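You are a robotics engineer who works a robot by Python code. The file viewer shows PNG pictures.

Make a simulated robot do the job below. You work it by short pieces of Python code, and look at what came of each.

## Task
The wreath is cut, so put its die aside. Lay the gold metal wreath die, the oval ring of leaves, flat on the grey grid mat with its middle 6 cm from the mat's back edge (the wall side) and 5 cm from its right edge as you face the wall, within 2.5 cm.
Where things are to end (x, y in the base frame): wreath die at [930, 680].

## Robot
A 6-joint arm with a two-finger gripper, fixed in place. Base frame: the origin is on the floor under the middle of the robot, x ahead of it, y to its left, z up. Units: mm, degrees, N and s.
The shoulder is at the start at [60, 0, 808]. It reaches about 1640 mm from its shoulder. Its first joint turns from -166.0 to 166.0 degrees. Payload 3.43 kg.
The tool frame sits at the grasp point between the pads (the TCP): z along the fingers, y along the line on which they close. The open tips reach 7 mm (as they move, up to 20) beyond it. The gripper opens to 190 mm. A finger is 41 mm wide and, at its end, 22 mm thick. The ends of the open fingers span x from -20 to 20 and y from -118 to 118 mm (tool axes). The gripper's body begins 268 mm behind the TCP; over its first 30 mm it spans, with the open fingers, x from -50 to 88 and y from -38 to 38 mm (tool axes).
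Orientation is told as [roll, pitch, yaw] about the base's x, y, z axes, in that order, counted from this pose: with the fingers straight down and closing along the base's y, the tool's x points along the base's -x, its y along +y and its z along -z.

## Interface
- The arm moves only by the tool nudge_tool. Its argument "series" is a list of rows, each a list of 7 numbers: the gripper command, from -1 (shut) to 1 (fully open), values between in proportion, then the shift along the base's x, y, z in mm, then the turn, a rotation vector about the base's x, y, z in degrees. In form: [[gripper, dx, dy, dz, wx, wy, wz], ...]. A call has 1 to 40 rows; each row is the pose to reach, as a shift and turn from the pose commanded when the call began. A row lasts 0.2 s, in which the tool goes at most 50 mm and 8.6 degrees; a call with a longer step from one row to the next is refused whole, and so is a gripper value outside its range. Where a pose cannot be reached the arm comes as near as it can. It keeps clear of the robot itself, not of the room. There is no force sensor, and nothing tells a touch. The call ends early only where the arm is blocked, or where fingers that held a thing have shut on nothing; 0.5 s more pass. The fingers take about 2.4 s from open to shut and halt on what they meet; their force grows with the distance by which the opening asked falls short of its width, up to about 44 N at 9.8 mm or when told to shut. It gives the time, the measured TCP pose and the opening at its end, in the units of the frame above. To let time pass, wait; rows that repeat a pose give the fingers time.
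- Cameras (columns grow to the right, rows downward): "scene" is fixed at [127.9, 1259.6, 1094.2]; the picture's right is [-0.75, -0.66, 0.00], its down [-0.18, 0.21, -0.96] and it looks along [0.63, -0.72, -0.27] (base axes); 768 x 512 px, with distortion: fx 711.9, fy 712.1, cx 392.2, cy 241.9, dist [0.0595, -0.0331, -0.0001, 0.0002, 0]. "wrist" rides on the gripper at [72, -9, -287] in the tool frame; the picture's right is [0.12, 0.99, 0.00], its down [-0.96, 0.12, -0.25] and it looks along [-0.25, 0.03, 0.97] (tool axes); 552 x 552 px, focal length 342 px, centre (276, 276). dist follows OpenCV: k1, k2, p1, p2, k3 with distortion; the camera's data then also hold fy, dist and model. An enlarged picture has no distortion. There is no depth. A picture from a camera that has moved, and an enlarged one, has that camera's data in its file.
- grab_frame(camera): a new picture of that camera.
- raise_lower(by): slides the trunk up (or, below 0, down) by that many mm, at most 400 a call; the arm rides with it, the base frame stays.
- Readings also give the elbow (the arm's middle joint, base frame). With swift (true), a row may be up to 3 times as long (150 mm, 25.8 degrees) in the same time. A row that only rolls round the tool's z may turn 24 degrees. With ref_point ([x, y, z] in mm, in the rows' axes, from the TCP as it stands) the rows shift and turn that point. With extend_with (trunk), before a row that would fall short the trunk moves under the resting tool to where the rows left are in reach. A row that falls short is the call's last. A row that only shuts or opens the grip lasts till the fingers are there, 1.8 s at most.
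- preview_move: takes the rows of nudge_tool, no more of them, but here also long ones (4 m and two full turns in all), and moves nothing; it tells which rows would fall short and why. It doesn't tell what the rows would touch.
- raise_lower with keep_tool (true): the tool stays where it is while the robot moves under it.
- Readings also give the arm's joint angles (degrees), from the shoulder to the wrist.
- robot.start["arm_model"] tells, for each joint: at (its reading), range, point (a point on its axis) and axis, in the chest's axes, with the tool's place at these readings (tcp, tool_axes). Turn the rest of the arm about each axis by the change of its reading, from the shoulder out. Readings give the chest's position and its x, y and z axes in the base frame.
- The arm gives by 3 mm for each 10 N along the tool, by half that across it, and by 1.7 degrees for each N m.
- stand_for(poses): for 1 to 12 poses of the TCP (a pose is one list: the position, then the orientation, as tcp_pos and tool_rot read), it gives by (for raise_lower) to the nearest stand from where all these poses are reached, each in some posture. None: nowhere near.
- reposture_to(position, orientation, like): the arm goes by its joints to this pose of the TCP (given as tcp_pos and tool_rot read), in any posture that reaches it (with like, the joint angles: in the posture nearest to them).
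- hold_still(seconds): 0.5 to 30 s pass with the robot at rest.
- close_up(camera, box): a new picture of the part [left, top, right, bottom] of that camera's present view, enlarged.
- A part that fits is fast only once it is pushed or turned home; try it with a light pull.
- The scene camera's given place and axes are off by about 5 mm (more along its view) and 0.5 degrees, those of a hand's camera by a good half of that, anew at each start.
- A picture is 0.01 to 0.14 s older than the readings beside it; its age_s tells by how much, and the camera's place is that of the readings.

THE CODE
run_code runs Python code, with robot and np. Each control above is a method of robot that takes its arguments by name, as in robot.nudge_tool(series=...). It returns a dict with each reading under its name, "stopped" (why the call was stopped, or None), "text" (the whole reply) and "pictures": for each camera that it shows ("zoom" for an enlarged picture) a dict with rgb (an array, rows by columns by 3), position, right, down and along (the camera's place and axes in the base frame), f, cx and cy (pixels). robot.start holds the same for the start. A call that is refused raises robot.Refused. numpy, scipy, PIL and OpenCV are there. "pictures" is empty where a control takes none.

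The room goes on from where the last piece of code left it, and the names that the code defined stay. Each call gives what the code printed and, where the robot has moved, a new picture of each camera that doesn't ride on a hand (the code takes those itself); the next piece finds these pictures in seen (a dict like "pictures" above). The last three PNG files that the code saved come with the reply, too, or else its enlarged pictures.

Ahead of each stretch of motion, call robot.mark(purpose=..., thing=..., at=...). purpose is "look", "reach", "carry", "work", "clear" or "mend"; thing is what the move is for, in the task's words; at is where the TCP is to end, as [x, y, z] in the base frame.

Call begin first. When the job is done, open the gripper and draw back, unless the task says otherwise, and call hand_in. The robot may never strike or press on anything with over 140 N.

Request:
begin()

```text
The code runs in /workdir/runs/start0.
time: 0.0
tcp_pos: [626.4, 483.8, 974.6]
tool_rot: [0.0, 0.0, 0.0]
opening: 189.9
joint angles: [-40.4, 15.7, 0.0, 89.3, 0.0, 75.0, 40.4]
elbow: [239.9, 152.8, 1475.0]
trunk travel left (down, up): [-183.0, 57.0]
chest position: [0.1, -0.6, 807.0]
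chest axes: [[1.0, 0.0004, -0.0001], [-0.0004, 1.0, -0.0002], [0.0001, 0.0002, 1.0]]
at 0 s; pictures: scene
```

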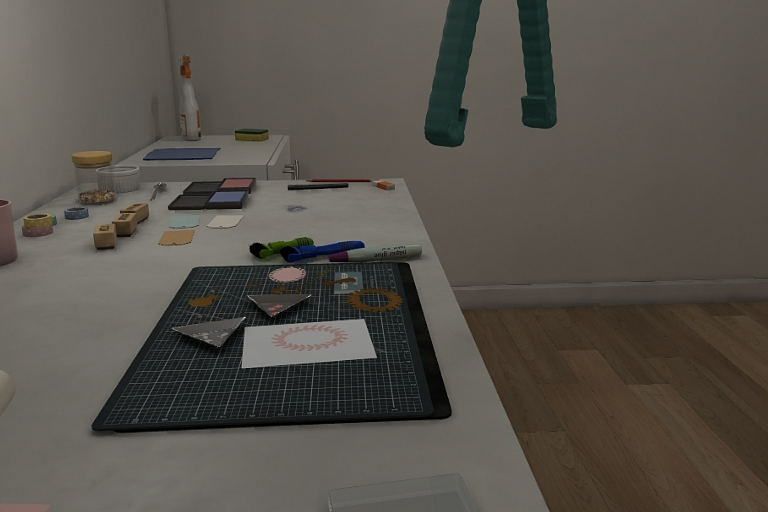

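```python
import json
from PIL import Image
for k,v in robot.start.items():
    if k not in('pictures',): print(k, v)
sc=robot.start['pictures']['scene']
print({k:v for k,v in sc.items() if k!='rgb'})
r=robot.grab_frame(camera='wrist'); w0=r['pictures']['wrist']
print({k:v for k,v in w0.items() if k!='rgb'})
Image.fromarray(w0['rgb']).resize((1104,1104),Image.LANCZOS).save('w0.png')
r=robot.close_up(camera='scene',box=[310,255,438,340]); z0=r['pictures']['zoom']
print({k:v for k,v in z0.items() if k!='rgb'}, z0['rgb'].shape)
Image.fromarray(z0['rgb']).save('z0.png')
r=robot.close_up(camera='scene',box=[140,220,440,420]); z1=r['pictures']['zoom']
Image.fromarray(z1['rgb']).save('z1.png')
```

```text
stopped None
text time: 0.0
tcp_pos: [626.4, 483.8, 974.6]
tool_rot: [0.0, 0.0, 0.0]
opening: 189.9
joint angles: [-40.4, 15.7, 0.0, 89.3, 0.0, 75.0, 40.4]
elbow: [239.9, 152.8, 1475.0]
trunk travel left (down, up): [-183.0, 57.0]
chest position: [0.1, -0.6, 807.0]
chest axes: [[1.0, 0.0004, -0.0001], [-0.0004, 1.0, -0.0002], [0.0001, 0.0002, 1.0]]
time 0.0
tcp_pos [626.4, 483.8, 974.6]
tool_rot [0.0, 0.0, 0.0]
opening 189.9
joint angles [-40.4, 15.7, 0.0, 89.3, 0.0, 75.0, 40.4]
elbow [239.9, 152.8, 1475.0]
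trunk travel left (down, up) [-183.0, 57.0]
chest position [0.1, -0.6, 807.0]
chest axes [[1.0, 0.0004, -0.0001], [-0.0004, 1.0, -0.0002], [0.0001, 0.0002, 1.0]]
arm_model {'at': [-40.38, 15.68, 0.0, 89.31, 0.0, 75.01, 40.36], 'range': [[-164.0, 164.0], [-84.0, 118.0], [0.0, 0.0], [2.0, 147.0], [-164.0, 164.0], [-115.0, 115.0], [-172.0, 172.0]], 'point': [[60.0, -0.1, -214.3], [60.0, -0.2, 0.1], [103.6, 36.9, 204.5], [240.5, 153.3, 668.5], [370.5, 263.9, 672.1], [626.9, 481.9, 582.1], [626.9, 481.9, 512.1]], 'axis': [[0.0001, 0.0002, -1.0], [-0.6479, 0.7617, 0.0001], [0.0, 0.0, 0.0], [-0.6479, 0.7617, 0.0001], [0.7358, 0.6259, -0.2585], [-0.6479, 0.7617, 0.0001], [0.0001, 0.0002, -1.0]], 'slides': [False, False, False, False, False, False, False], 'tcp': [626.9, 482.0, 167.1], 'tool_axes': [[-1.0, -0.0004, -0.0001], [-0.0004, 1.0, 0.0002], [0.0001, 0.0002, -1.0]]}
{'position': array([ 127.9, 1259.6, 1094.2]), 'right': array([-0.7522, -0.659 ,  0.    ]), 'down': array([-0.1806,  0.2061, -0.9617]), 'along': array([ 0.6337, -0.7234, -0.274 ]), 'f': 711.9, 'cx': 392.2, 'cy': 241.9, 'fy': 712.1, 'dist': array([ 0.0595, -0.0331, -0.0001,  0.0002,  0.    ]), 'model': 'radial', 'age_s': 0.043}
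{'position': array([ 555.8,  474.6, 1261.2]), 'right': array([-0.1208,  0.9927, -0.0026]), 'down': array([0.9616, 0.1177, 0.2477]), 'along': array([ 0.2463,  0.0275, -0.9688]), 'f': 342.2, 'cx': 276.0, 'cy': 276.0, 'age_s': 0.046}
{'position': array([ 127.9, 1259.6, 1094.2]), 'right': array([-0.7522, -0.659 ,  0.    ]), 'down': array([-0.1806,  0.2061, -0.9617]), 'along': array([ 0.6337, -0.7234, -0.274 ]), 'f': 4274.2, 'cx': 492.9, 'cy': -77.3, 'age_s': 0.043} (512, 768, 3)
at 0 s; pictures: w0.png, z0.png, z1.png
```

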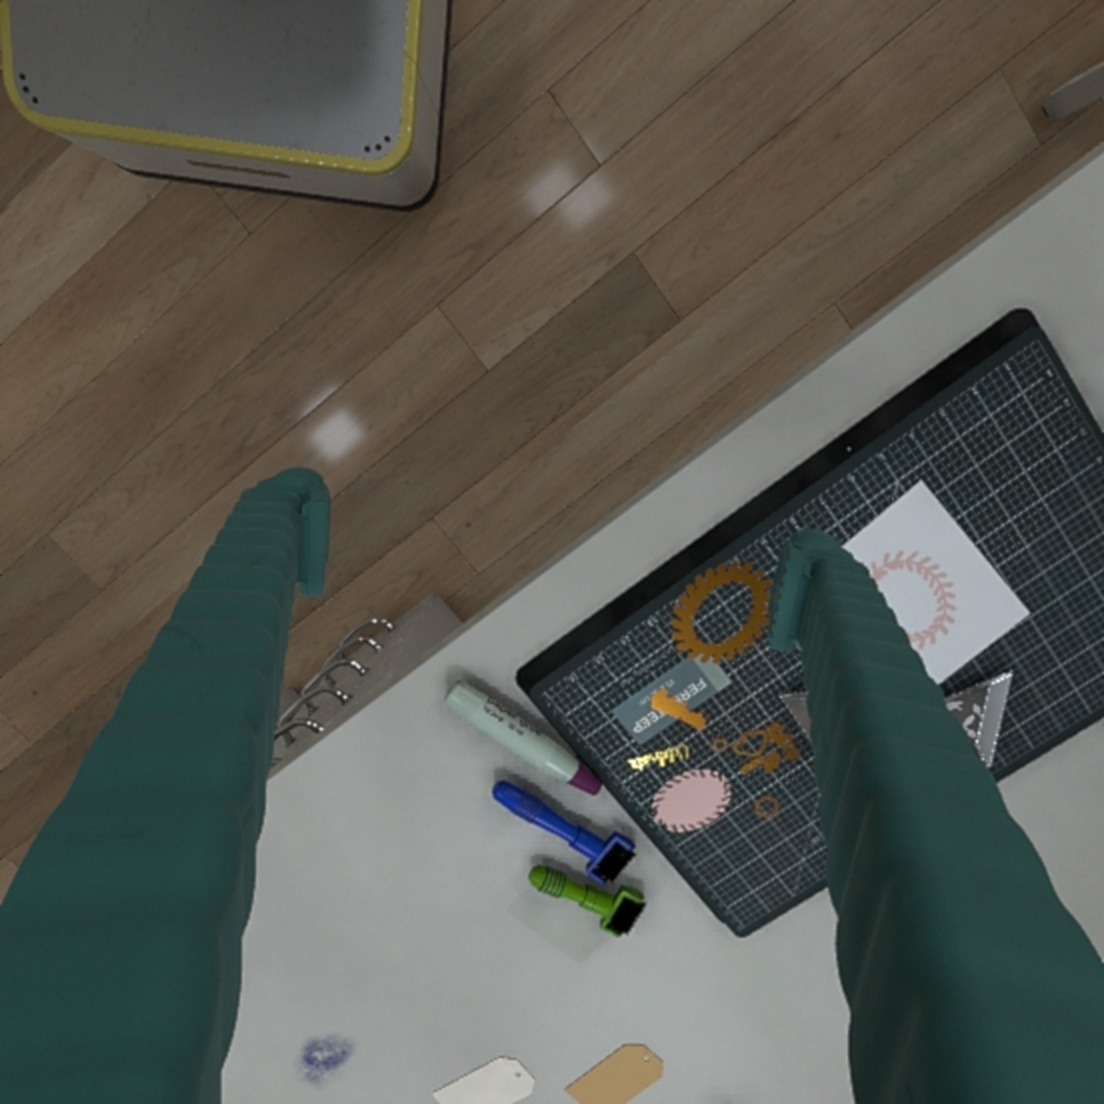

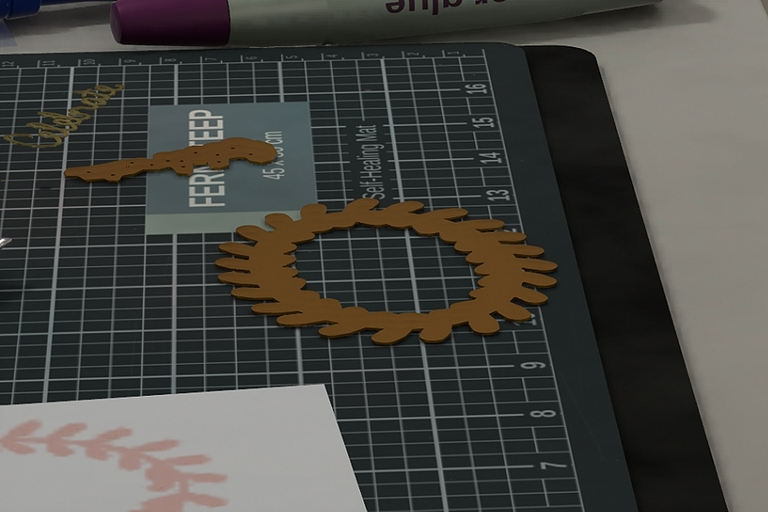

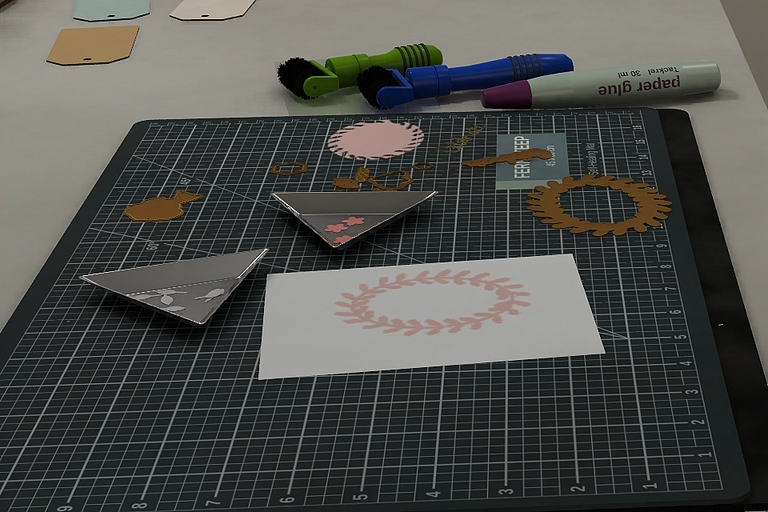

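```python
r=robot.close_up(camera='wrist',box=[310,260,410,360]); wz=r['pictures']['zoom']
print({k:v for k,v in wz.items() if k!='rgb'}, wz['rgb'].shape)
Image.fromarray(wz['rgb']).save('wz.png')
r=robot.close_up(camera='wrist',box=[245,305,425,485]); wz2=r['pictures']['zoom']
print({k:v for k,v in wz2.items() if k!='rgb'}, wz2['rgb'].shape)
Image.fromarray(wz2['rgb']).save('wz2.png')
r=robot.close_up(camera='scene',box=[170,245,320,345]); z2=r['pictures']['zoom']
print({k:v for k,v in z2.items() if k!='rgb'})
print({k:v for k,v in z1.items() if k!='rgb'})
Image.fromarray(z2['rgb']).save('z2.png')
```

```text
{'position': array([ 555.8,  474.6, 1261.2]), 'right': array([-0.1208,  0.9927, -0.0026]), 'down': array([0.9616, 0.1177, 0.2477]), 'along': array([ 0.2463,  0.0275, -0.9688]), 'f': 1888.7, 'cx': -187.7, 'cy': 88.3, 'age_s': 0.046} (552, 552, 3)
{'position': array([ 555.8,  474.6, 1261.2]), 'right': array([-0.1208,  0.9927, -0.0026]), 'down': array([0.9616, 0.1177, 0.2477]), 'along': array([ 0.2463,  0.0275, -0.9688]), 'f': 1049.3, 'cx': 95.1, 'cy': -88.9, 'age_s': 0.046} (552, 552, 3)
{'position': array([ 127.9, 1259.6, 1094.2]), 'right': array([-0.7522, -0.659 ,  0.    ]), 'down': array([-0.1806,  0.2061, -0.9617]), 'along': array([ 0.6337, -0.7234, -0.274 ]), 'f': 3652.6, 'cx': 1135.9, 'cy': -16.1, 'age_s': 0.043}
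{'position': array([ 127.9, 1259.6, 1094.2]), 'right': array([-0.7522, -0.659 ,  0.    ]), 'down': array([-0.1806,  0.2061, -0.9617]), 'along': array([ 0.6337, -0.7234, -0.274 ]), 'f': 1829.4, 'cx': 644.5, 'cy': 56.1, 'age_s': 0.043}
at 0 s; pictures: wz.png, wz2.png, z2.png
```

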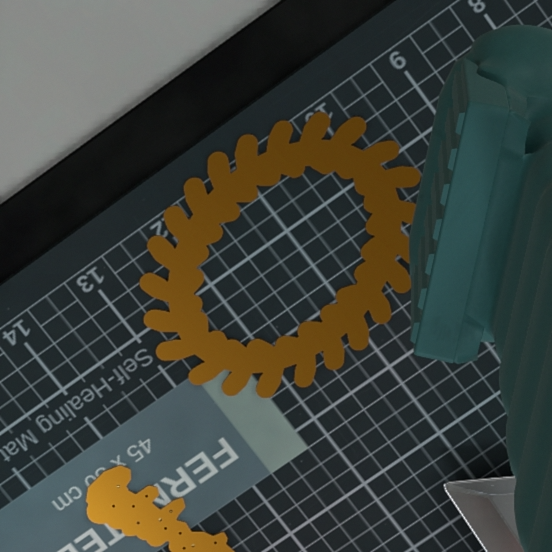

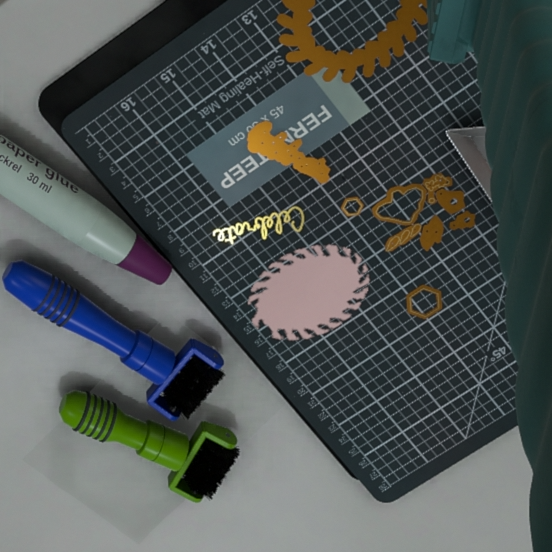

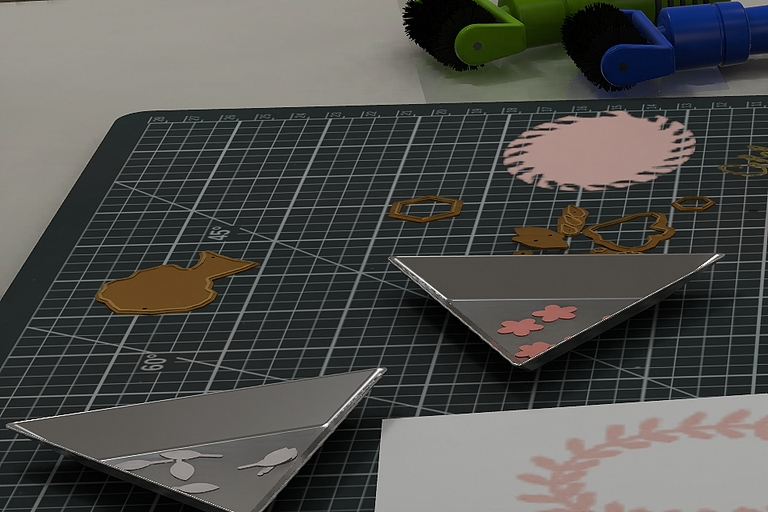

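```python
import cv2
def ray(c,u,v):
    if 'dist' in c:
        K=np.array([[c['f'],0,c['cx']],[0,c['fy'],c['cy']],[0,0,1]])
        x,y=cv2.undistortPoints(np.array([[[u,v]]],float),K,c['dist'])[0,0]
    else:
        x=(u-c['cx'])/c['f']; y=(v-c['cy'])/c['f']
    d=c['along']+x*c['right']+y*c['down']
    return np.array(c['position'],float), d/np.linalg.norm(d)
def tri(*obs):
    A=np.zeros((3,3));b=np.zeros(3);R=[]
    for c,u,v in obs:
        o,d=ray(c,u,v);M=np.eye(3)-np.outer(d,d);A+=M;b+=M@o;R.append((o,M))
    p=np.linalg.solve(A,b)
    return p,[round(float(np.linalg.norm(M@(p-o))),2) for o,M in R]
def onz(c,u,v,z):
    o,d=ray(c,u,v);return o+d*(z-o[2])/d[2]
def proj(c,P):
    P=np.asarray(P,float)-c['position']
    x=P@c['right'];y=P@c['down'];z=P@c['along'];x=x/z;y=y/z
    if 'dist' in c:
        k1,k2,p1,p2,k3=c['dist'];r2=x*x+y*y;s=1+k1*r2+k2*r2*r2
        x,y=x*s+2*p1*x*y+p2*(r2+2*x*x),y*s+p1*(r2+2*y*y)+2*p2*x*y
    return np.stack([c['cx']+c['f']*x,c['cy']+c.get('fy',c['f'])*y],-1)
np.set_printoptions(precision=1,suppress=True)
print('label c',tri((z0,146,234),(wz,307,450)))
print('label d',tri((z0,149,105),(wz2,226,208)))
print('label e',tri((z0,309,102),(wz2,188,156)))
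print('hex',tri((z2,426,208),(wz2,424.5,302)))
print('hex s',tri((z2,693,203.5),(wz2,352,206)))
print('card',tri((z1,605,353),(w0,921/2,480/2)))
print('card',tri((z1,259,380),(w0,1029/2,613/2)))
print('ring',tri((z0,386,270),(wz,281,255)))
def plan(c,z,x0,x1,y0,y1,s):
    X,Y=np.meshgrid(np.arange(x0,x1,1/s),np.arange(y1,y0,-1/s))
    uv=proj(c,np.stack([X,Y,np.full_like(X,z)],-1)).astype(np.float32)
    return cv2.remap(c['rgb'],uv[...,0],uv[...,1],cv2.INTER_CUBIC)
```

```text
label c (array([770. , 641. , 768.9]), [1.37, 1.37])
label d (array([833.6, 577. , 768.6]), [2.1, 2.1])
label e (array([805. , 552.3, 770. ]), [1.22, 1.22])
hex (array([875.8, 691. , 768.6]), [1.85, 1.85])
hex s (array([824.1, 642. , 768.9]), [1.99, 1.99])
card (array([596.4, 747.7, 768.4]), [1.28, 1.28])
card (array([686. , 856.1, 766.9]), [1.24, 1.24])
ring (array([713.8, 623.3, 769.3]), [1.79, 1.79])
at 0 s; pictures: none, as the robot has not moved
```

```python
Z=768.7
def planimg(c,x0,x1,y0,y1,s,z=None,step=20,marks=()):
    im=plan(c,Z if z is None else z,x0,x1,y0,y1,s).copy()
    for x in range(int(np.ceil(x0/step))*step,int(x1),step):
        cv2.line(im,(int((x-x0)*s),0),(int((x-x0)*s),10),(255,255,0),1);cv2.putText(im,str(x),(int((x-x0)*s)-12,22),0,0.38,(255,255,0),1)
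    for y in range(int(np.ceil(y0/step))*step,int(y1),step):
        cv2.line(im,(0,int((y1-y)*s)),(10,int((y1-y)*s)),(255,255,0),1);cv2.putText(im,str(y),(12,int((y1-y)*s)+4),0,0.38,(255,255,0),1)
    for m in marks:
        cv2.drawMarker(im,(int((m[0]-x0)*s),int((y1-m[1])*s)),(255,0,0),cv2.MARKER_CROSS,12,1)
    return im
Image.fromarray(planimg(w0,620,1040,480,860,2.5,step=40,marks=[(930,680)])).save('p0.png')
Image.fromarray(planimg(z1,620,1040,480,860,2.5,step=40,marks=[(930,680)])).save('p1.png')
Image.fromarray(np.hstack([planimg(wz,650,780,560,690,5),planimg(z0,650,780,560,690,5)])).save('p2.png')
```

```text
at 0 s; pictures: p0.png, p1.png, p2.png
```

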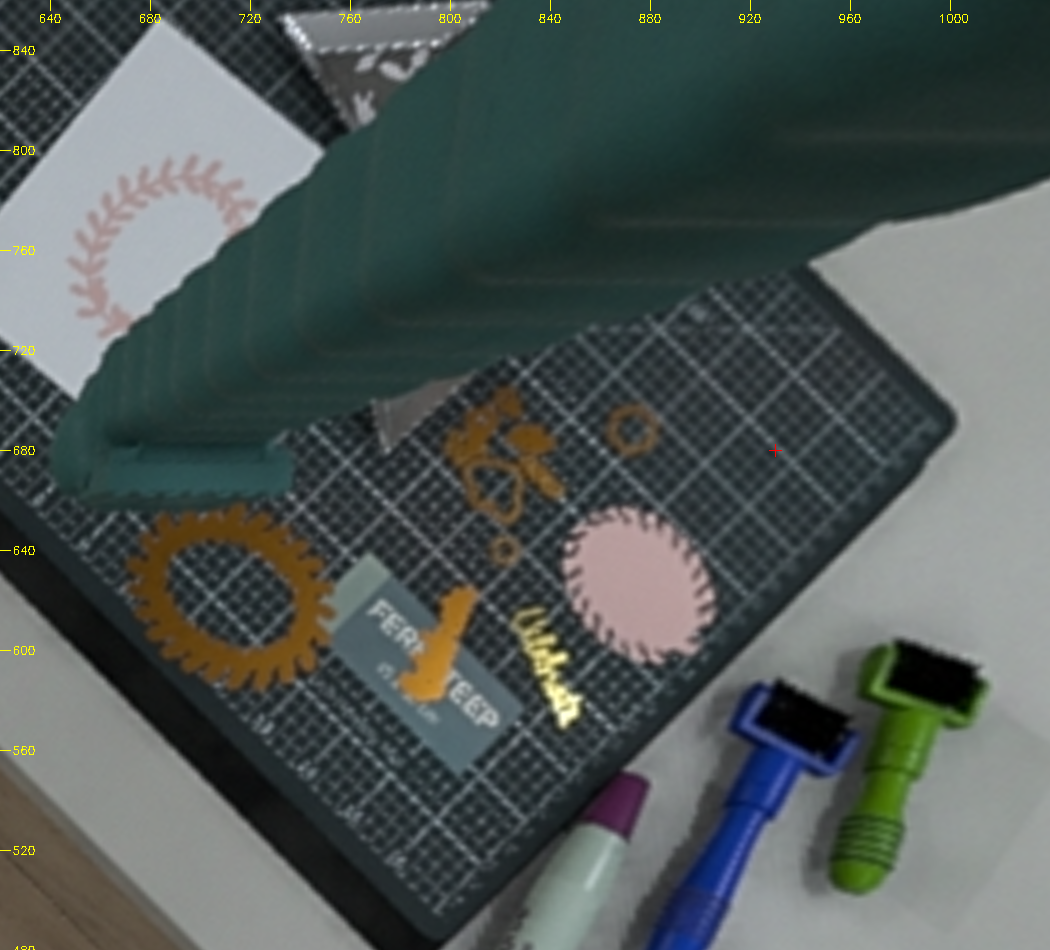

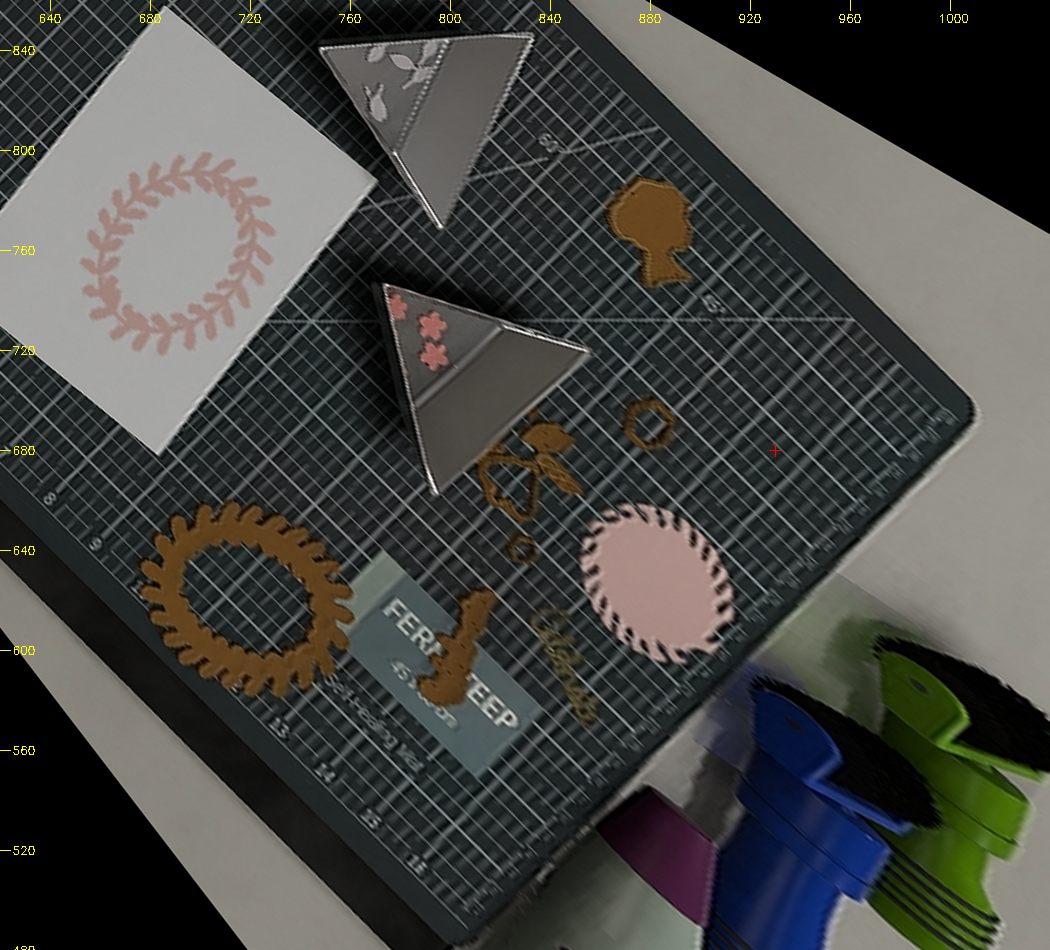

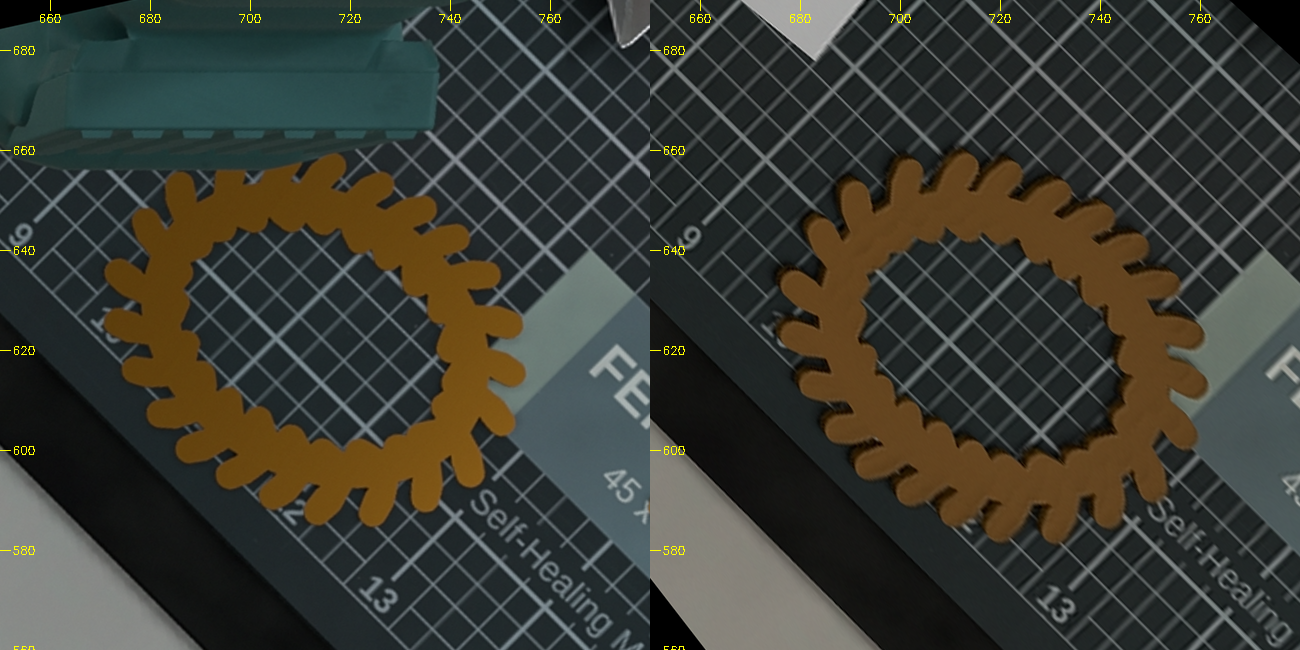

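```python
r=robot.close_up(camera='scene',box=[410,60,575,170]); zf=r['pictures']['zoom']
Image.fromarray(zf['rgb']).save('zf.png')
r=robot.close_up(camera='wrist',box=[100,220,200,320]); wf1=r['pictures']['zoom']
r=robot.close_up(camera='wrist',box=[360,245,460,345]); wf2=r['pictures']['zoom']
Image.fromarray(np.hstack([wf1['rgb'],wf2['rgb']])).save('wf.png')
r=robot.close_up(camera='scene',box=[340,278,412,326]); zd=r['pictures']['zoom']
Image.fromarray(zd['rgb']).save('zd.png')
for c in (zf,wf1,wf2,zd): print(c['f'],c['cx'],c['cy'])
```

```text
3327.0 -82.7 846.4
1888.7 971.5 309.1
1888.7 -463.7 171.1
7593.6 556.8 -384.6
at 0 s; pictures: zf.png, wf.png, zd.png
```

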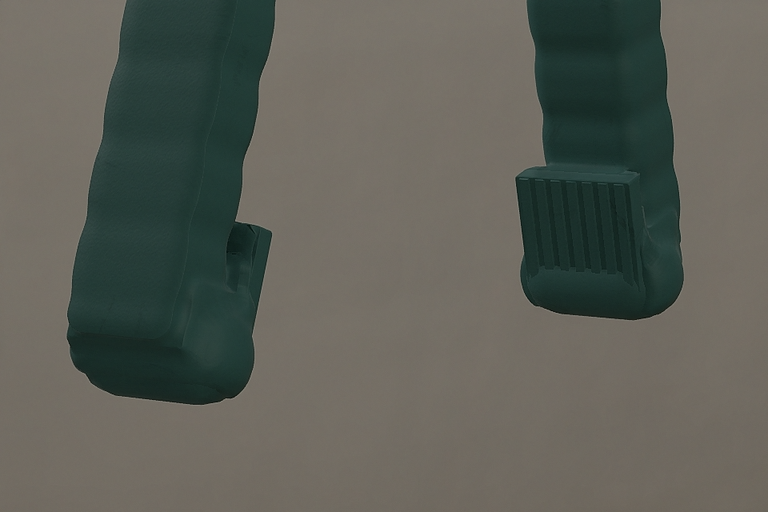

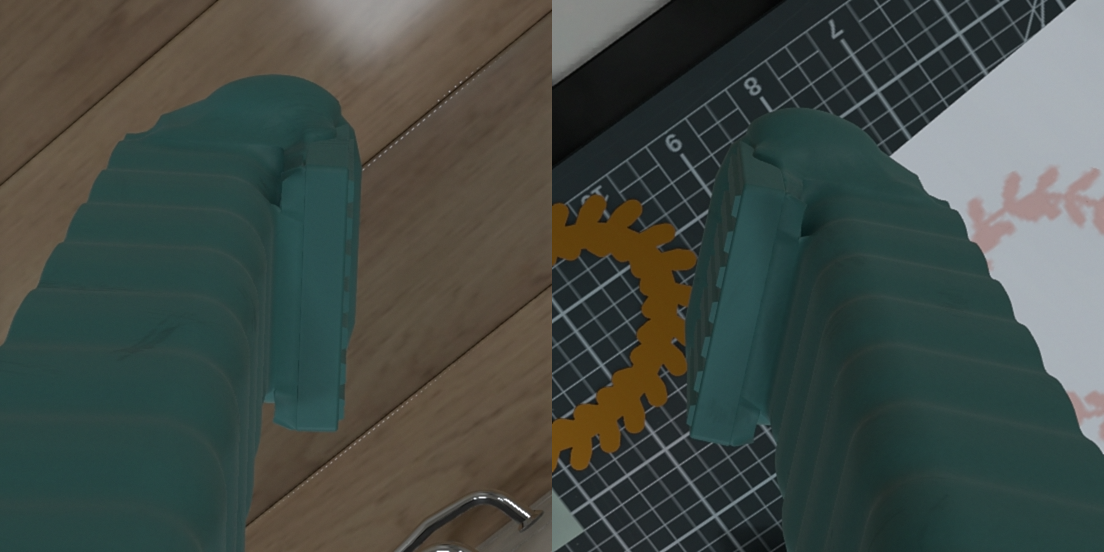

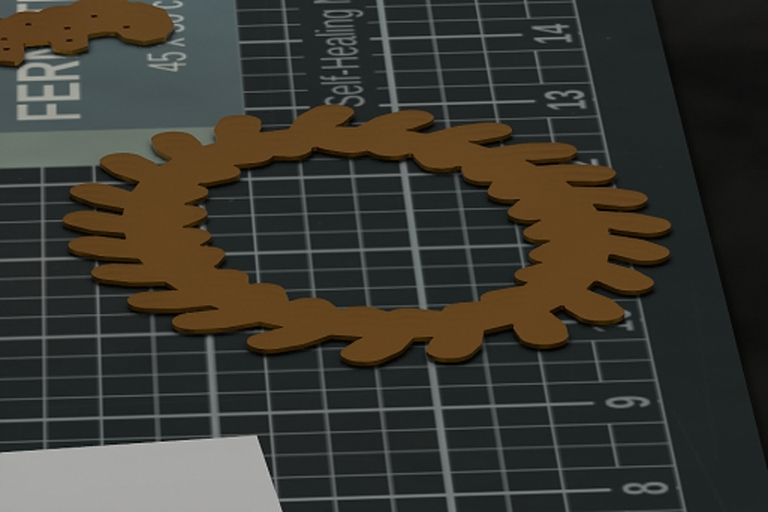

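```python
print('tray corner',tri((z2,724,255),(wz,445,483)))
tz=tri((z2,724,255),(wz,445,483))[0][2]
print('tray others',onz(z2,389,258,tz),onz(z2,521,366,tz))
print('pad',tri((zf,517,178),(wf1,340,430)),tri((zf,630,184),(wf1,350,170)))
def diemask(c):
    hsv=cv2.cvtColor(c['rgb'],cv2.COLOR_RGB2HSV)
    m=((hsv[...,0]>8)&(hsv[...,0]<30)&(hsv[...,1]>130)&(hsv[...,2]>50)).astype(np.uint8)
    cs,_=cv2.findContours(m,cv2.RETR_EXTERNAL,cv2.CHAIN_APPROX_NONE)
    return max(cs,key=cv2.contourArea)[:,0,:]
for c in (wz,zd):
    P=np.array([onz(c,u,v,Z+1)[:2] for u,v in diemask(c)])
    H=cv2.convexHull(P.astype(np.float32))[:,0]
    print(cv2.fitEllipse(H))
    for th in range(35,90,5):
        d=np.array([np.cos(np.radians(th)),np.sin(np.radians(th))]);n=np.array([-d[1],d[0]])
        a=P@d;cc=np.array(cv2.fitEllipse(H)[0])
        print(th,round(a.max()-a.min(),1),round((P[a.argmax()]-cc)@n,1),round((P[a.argmin()]-cc)@n,1))
```

```text
tray corner (array([772. , 678.7, 777.2]), [1.79, 1.79])
tray others [836.7 734.7 777.2] [755.3 759.6 777.2]
pad (array([ 647. ,  398.6, 1015.3]), [1.41, 1.41]) (array([ 610.3,  398.5, 1015.7]), [1.03, 1.03])
((712.8285522460938, 622.5339965820312), (71.4228744506836, 88.38340759277344), 60.378231048583984)
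35 74.8 -9.6 5.6
40 73.5 -2.8 -0.8
45 73.1 -6.0 2.4
50 72.1 -0.3 5.6
55 71.4 -3.4 6.8
60 70.8 -5.3 0.3
65 70.8 1.5 -5.0
70 71.3 8.0 -2.0
75 72.7 4.9 -9.7
80 73.7 2.3 -6.5
85 74.2 -0.9 -3.2
((716.580322265625, 622.6428833007812), (72.6074447631836, 90.395263671875), 58.30278778076172)
35 75.4 -10.2 4.7
40 74.0 -12.4 -1.3
45 73.6 -4.7 1.2
50 73.1 0.4 4.4
55 72.5 -2.7 6.9
60 71.9 -5.9 -0.2
65 71.9 1.4 -6.8
70 72.6 9.4 -3.6
75 74.1 6.2 -10.1
80 75.6 12.7 -7.7
85 77.1 9.3 -4.4
at 0 s; pictures: none, as the robot has not moved
```

```python
from scipy.spatial.transform import Rotation as Rot
cmd={'p':np.array(robot.start['tcp_pos'],float),'yaw':0.0,'o':190.0}
def g(o): return float(np.clip(o/95-1,-1,1))
def ease(t): return 0.5-0.5*np.cos(np.pi*t)
def show(r): print({k:r[k] for k in ('time','tcp_pos','tool_rot','opening','stopped')})
def rows_to(p,yaw,o,n):
    d=np.array(p,float)-cmd['p'];dy=yaw-cmd['yaw']
    return [[g(o),*map(float,d*ease(i/n)),0,0,float(dy*ease(i/n))] for i in range(1,n+1)]
def run(rows):
    r=robot.nudge_tool(series=rows)
    cmd['p']=cmd['p']+np.array(rows[-1][1:4]);cmd['yaw']+=rows[-1][6];cmd['o']=(rows[-1][0]+1)*95
    show(r);return r
goal=[713,622.5,812]
rows=rows_to(goal,-27.5,86,9)
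print(robot.preview_move(series=rows)['text'])
print(robot.stand_for(poses=[[713,622.5,786,0,0,-27.5],[932,684,786,0,0,20]])['text'])
robot.mark(purpose='reach',thing='wreath die',at=goal)
r=run(rows); print(r['text'])
rA=r
w1=robot.grab_frame(camera='wrist')['pictures']['wrist']
Image.fromarray(w1['rgb']).save('w1.png')
w1z=robot.close_up(camera='wrist',box=[201,201,351,351])['pictures']['zoom']
Image.fromarray(w1z['rgb']).resize((1104,1104),Image.LANCZOS).save('w1z.png')
s1z=robot.close_up(camera='scene',box=[303,228,447,324])['pictures']['zoom']
Image.fromarray(s1z['rgb']).resize((1536,1024),Image.LANCZOS).save('s1z.png')
```

```text
every row is in reach
by: None
{'time': 2.3, 'tcp_pos': [712.6, 622.6, 809.2], 'tool_rot': [-0.3, 0.1, -27.4], 'opening': 85.9, 'stopped': None}
time: 2.3
tcp_pos: [712.6, 622.6, 809.2]
tool_rot: [-0.3, 0.1, -27.4]
opening: 85.9
joint angles: [-43.6, 32.0, 0.0, 81.3, 0.1, 67.0, 71.0]
elbow: [360.3, 286.0, 1385.7]
joints allow a turn about the tool's z of: [100.0, -240.0]
trunk travel left (down, up): [-183.0, 57.0]
chest position: [0.2, -0.5, 807.1]
chest axes: [[1.0, 0.0, -0.0001], [0.0, 1.0, -0.0003], [0.0001, 0.0003, 1.0]]
at 2 s; pictures: scene, w1.png, w1z.png, s1z.png
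```

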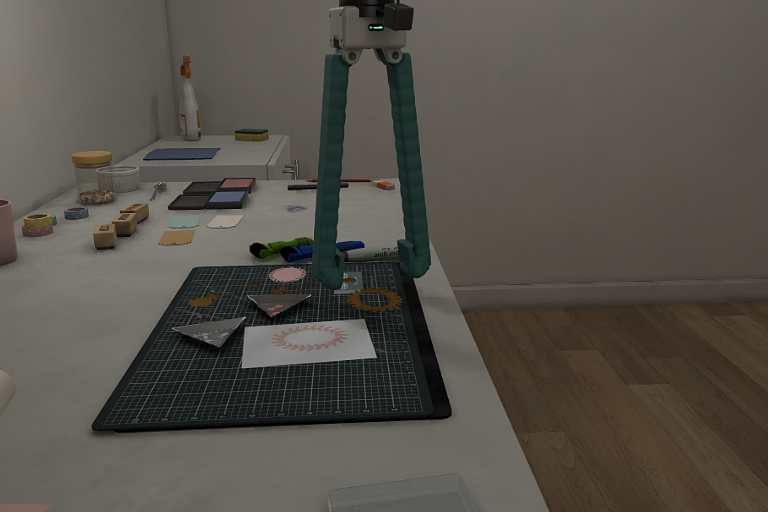

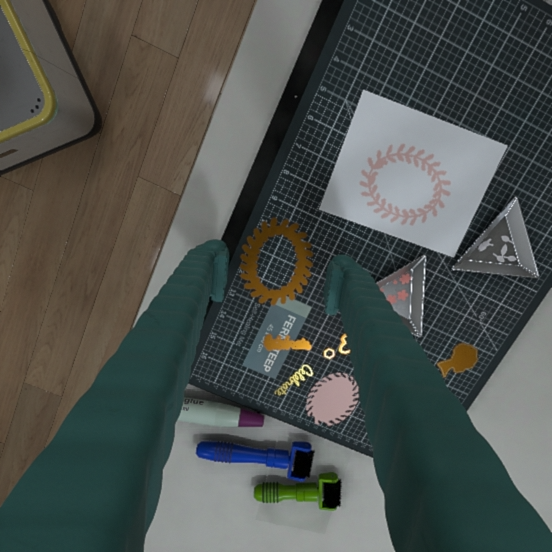

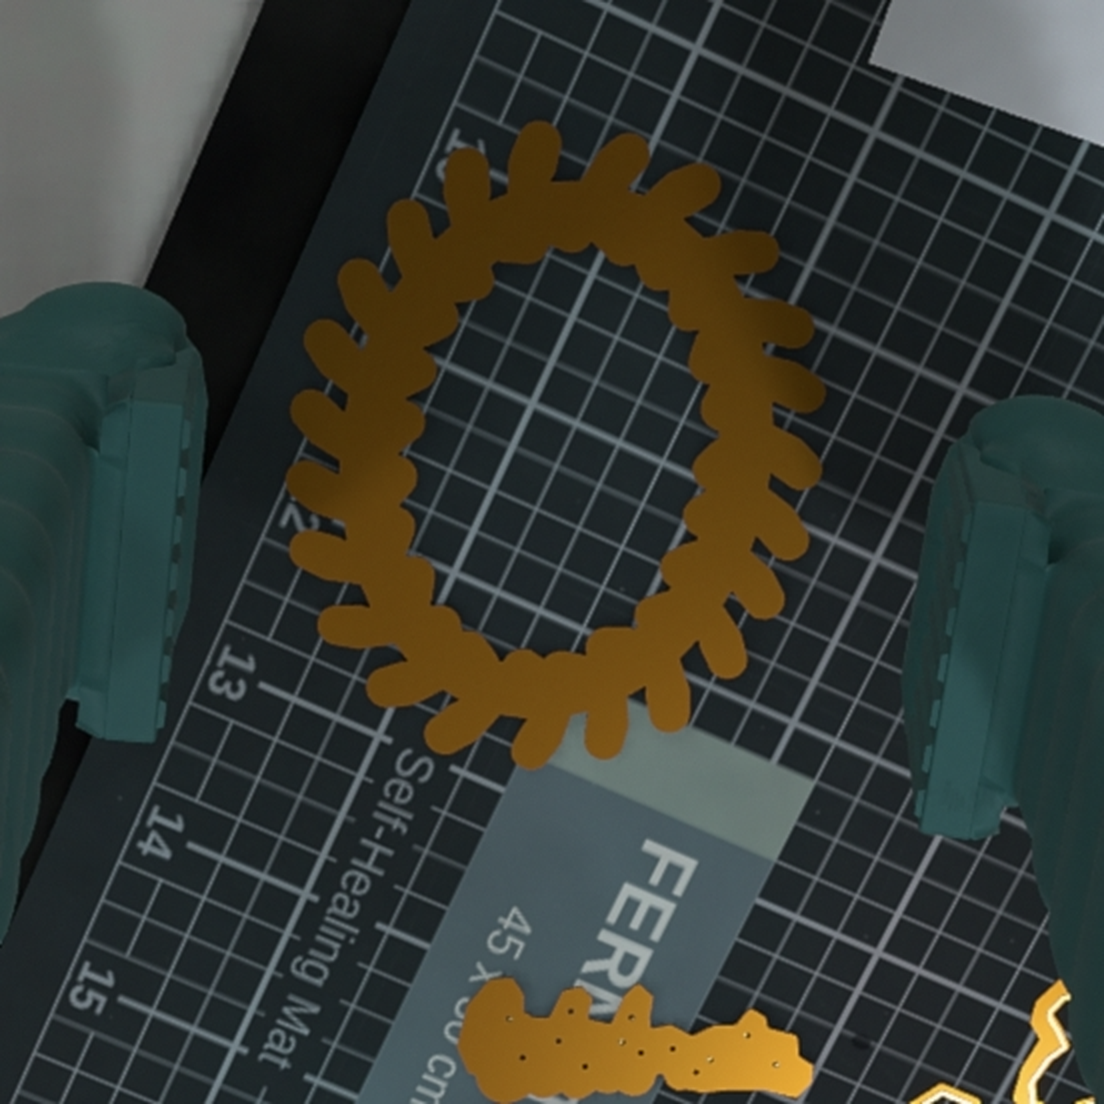

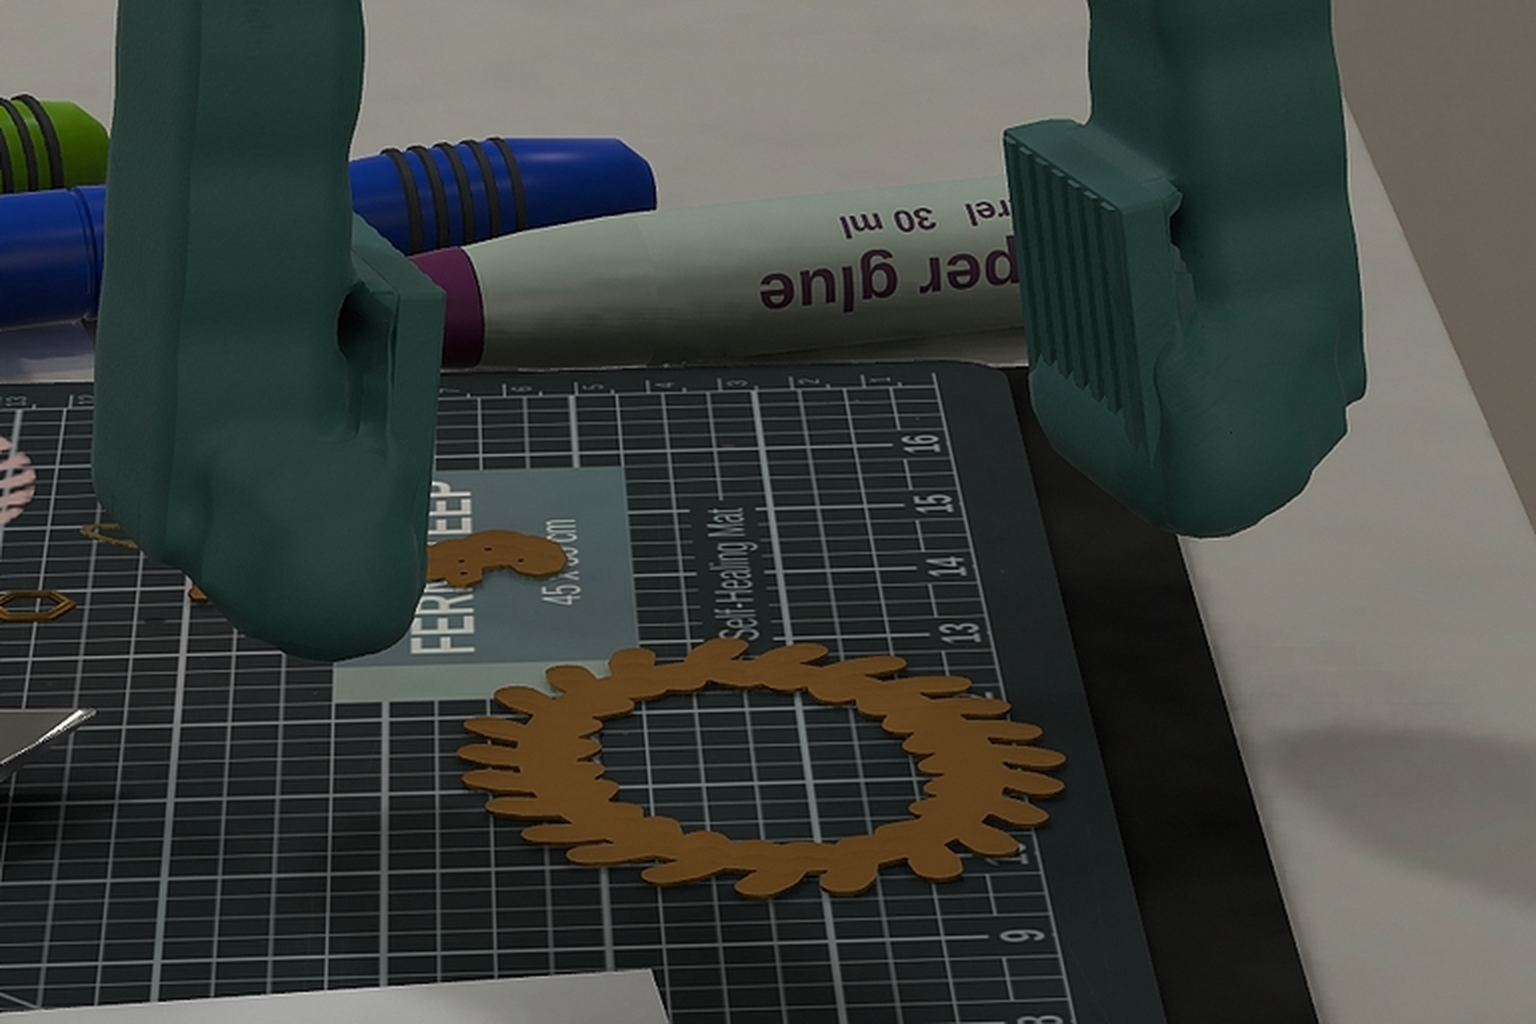

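```python
def avg(cam,box,n=6):
    cs=[robot.close_up(camera=cam,box=box)['pictures']['zoom'] for _ in range(n)]
    c=dict(cs[0]);c['rgbf']=np.mean([k['rgb'].astype(float) for k in cs],0);c['rgb']=c['rgbf'].round().astype(np.uint8);return c
def bright(c,gain=2.5): return np.clip(c['rgbf']*gain,0,255).astype(np.uint8)
fa=avg('scene',[296,244,368,292]);fb=avg('scene',[378,235,450,283])
Image.fromarray(np.hstack([bright(fa),bright(fb)])).save('f.png')
fc=avg('scene',[310,0,438,85]);Image.fromarray(bright(fc,1.6)).save('fc.png')
wa=avg('wrist',[175,228,255,308]);wb=avg('wrist',[300,243,380,323])
Image.fromarray(np.hstack([bright(wa,2),bright(wb,2)])).save('wab.png')
print(robot.preview_move(series=[[g(70),219,61.5,0,0,0,47.5],[g(70),219,61.5,-35,0,0,47.5]])['text'])
print(robot.stand_for(poses=[[932,684,786,0,0,20]])['text'])
print(robot.stand_for(poses=[[713,622.5,786,0,0,-27.5]])['text'])
print({k:v for k,v in w1.items() if k!='rgb'})
```

```text
every row is in reach
by: None
by: 0.0
{'position': array([ 647.1,  647.9, 1096. ]), 'right': array([ 0.4,  0.9, -0. ]), 'down': array([ 0.9, -0.3,  0.2]), 'along': array([ 0.2, -0.1, -1. ]), 'f': 342.2, 'cx': 276.0, 'cy': 276.0, 'age_s': 0.048}
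at 2 s; pictures: scene, f.png, fc.png, wab.png
```

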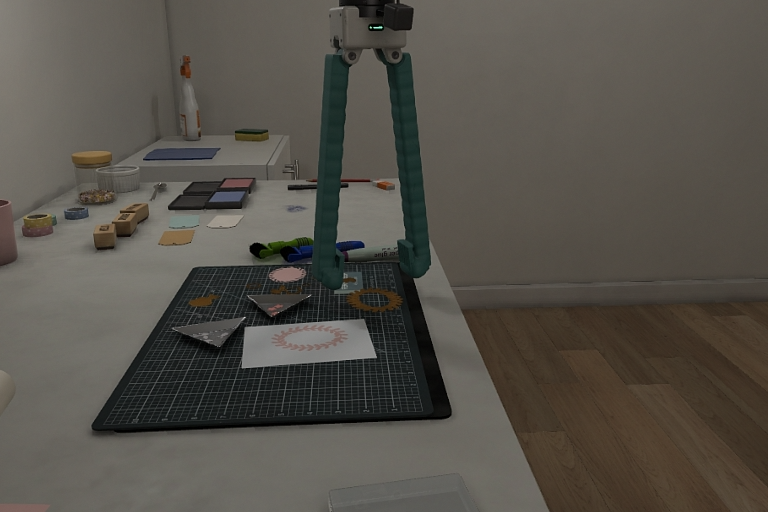

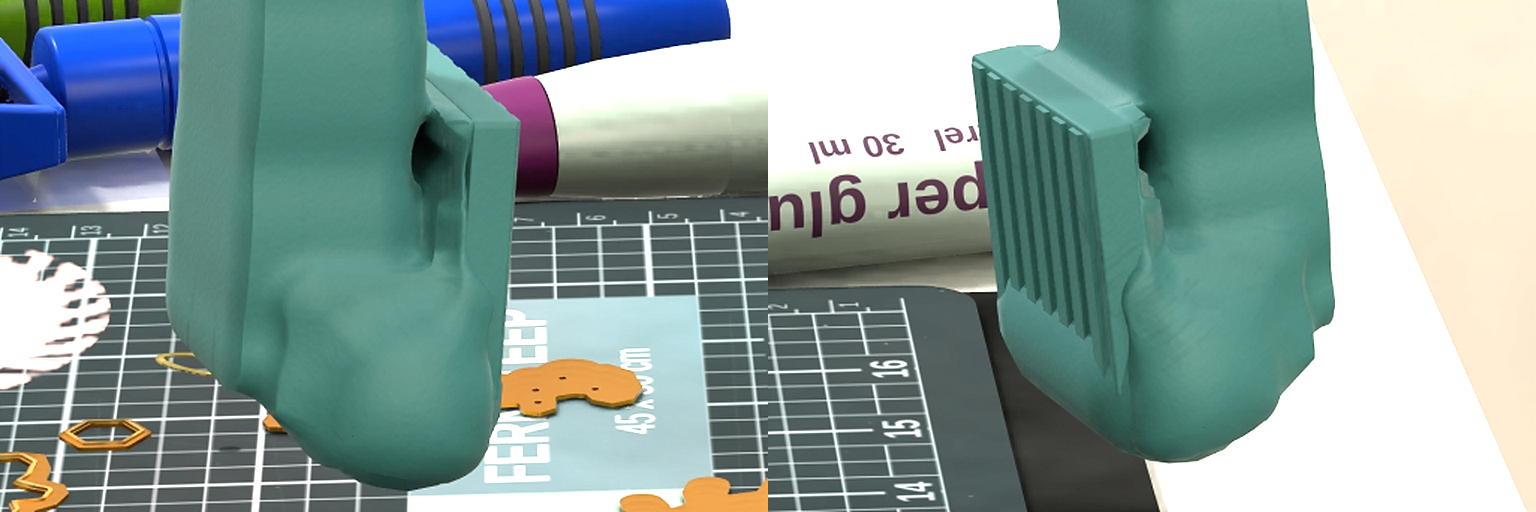

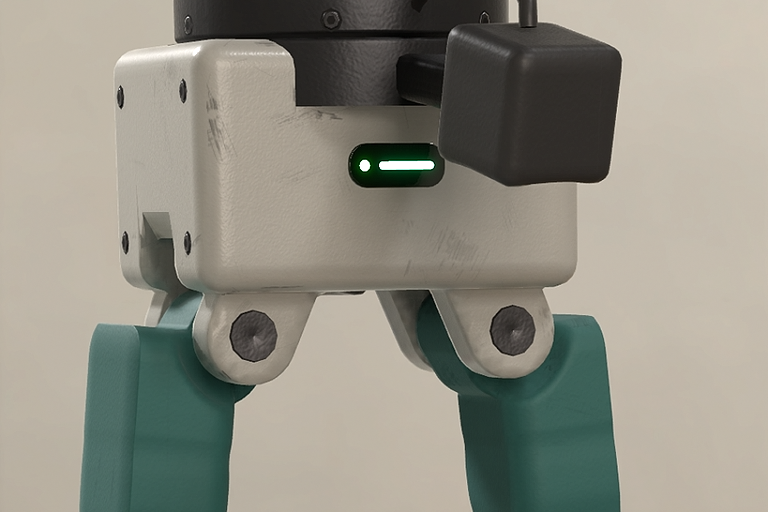

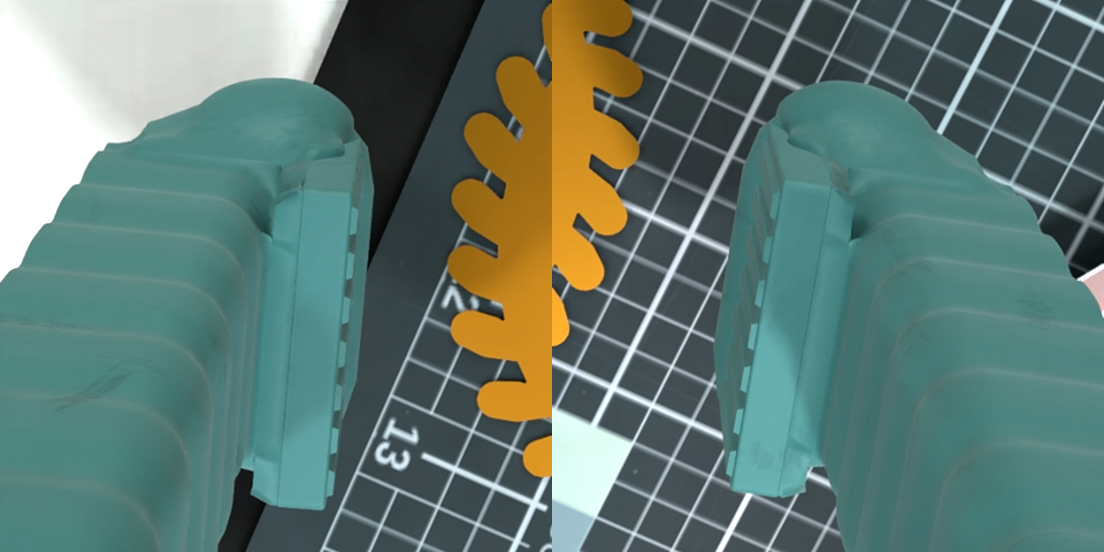

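```python
from scipy.optimize import least_squares
np.set_printoptions(precision=2,suppress=True)
w1a=avg('wrist',[230,280,414,464],3); w1b=avg('wrist',[310,80,520,290],3); w1c=avg('wrist',[201,201,351,351],3)
def gray(a): return cv2.cvtColor(a,cv2.COLOR_RGB2GRAY).astype(np.float32)
def match(cA,cB,x,y,h=16,m=9,s=4):
    A=gray(plan(cA,Z,x-h,x+h,y-h,y+h,s));B=gray(plan(cB,Z,x-h-m,x+h+m,y-h-m,y+h+m,s))
    A=cv2.GaussianBlur(A,(0,0),2);B=cv2.GaussianBlur(B,(0,0),2)
    R=cv2.matchTemplate(B,A,cv2.TM_CCOEFF_NORMED);_,mx,_,(i,j)=cv2.minMaxLoc(R)
    if not(0<i<R.shape[1]-1 and 0<j<R.shape[0]-1): return None,0
    di=0.5*(R[j,i-1]-R[j,i+1])/(R[j,i-1]-2*R[j,i]+R[j,i+1]);dj=0.5*(R[j-1,i]-R[j+1,i])/(R[j-1,i]-2*R[j,i]+R[j+1,i])
    return np.array([x+(i+di)/s-m,y-((j+dj)/s-m),Z]),mx
tracks=[]
for (x,y,ref,others) in [(690,620,w1c,[wz,z0]),(735,600,w1c,[wz,z0]),(738,635,w1c,[wz,z0]),(765,625,w1c,[wz2,z0]),(790,590,w1a,[wz2,z0]),(808,562,w1a,[wz2,z0]),(858,645,w1a,[wz2,z2]),(885,600,w1a,[wz2,z2]),(897,625,w1a,[wz2,z2]),(596,748,w1b,[w0,z1]),(686,853,w1b,[w0,z1])]:
    t=[(ref,proj(ref,[x,y,Z]))]
    for o in others:
        p,mx=match(ref,o,x,y)
        print(x,y,None if p is None else p[:2]-[x,y],round(mx,2),end=' | ')
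        if mx>0.6: t.append((o,proj(o,p)))
    print();tracks.append(t)
Image.fromarray(np.hstack([bright(w1a,1.5),bright(w1b,1.3)])).save('w1ab.png')
```

```text
690 620 [0.97 0.09] 0.95 | 690 620 [ 5.57 -0.9 ] 0.72 | 
735 600 [1.05 0.29] 0.98 | 735 600 [ 6.59 -1.15] 0.71 | 
738 635 [0.84 0.27] 0.97 | 738 635 [ 6.38 -1.07] 0.77 | 
765 625 [0.76 0.15] 0.99 | 765 625 [6.03 0.05] 0.95 | 
790 590 [0.89 0.28] 0.87 | 790 590 [ 6.9  -0.54] 0.38 | 
808 562 [0.99 0.37] 0.99 | 808 562 [ 7.64 -0.99] 0.98 | 
858 645 [0.52 0.44] 0.99 | 858 645 [6.47 1.19] 0.98 | 
885 600 [0.71 0.59] 1.0 | 885 600 [7.59 0.4 ] 0.99 | 
897 625 [0.46 0.57] 1.0 | 897 625 [7.21 1.03] 0.98 | 
596 748 [-0.02 -1.31] 0.94 | 596 748 [2.68 1.03] 0.94 | 
686 853 [-0.37 -1.23] 0.96 | 686 853 [1.48 3.26] 0.96 |
at 2 s; pictures: w1ab.png
```

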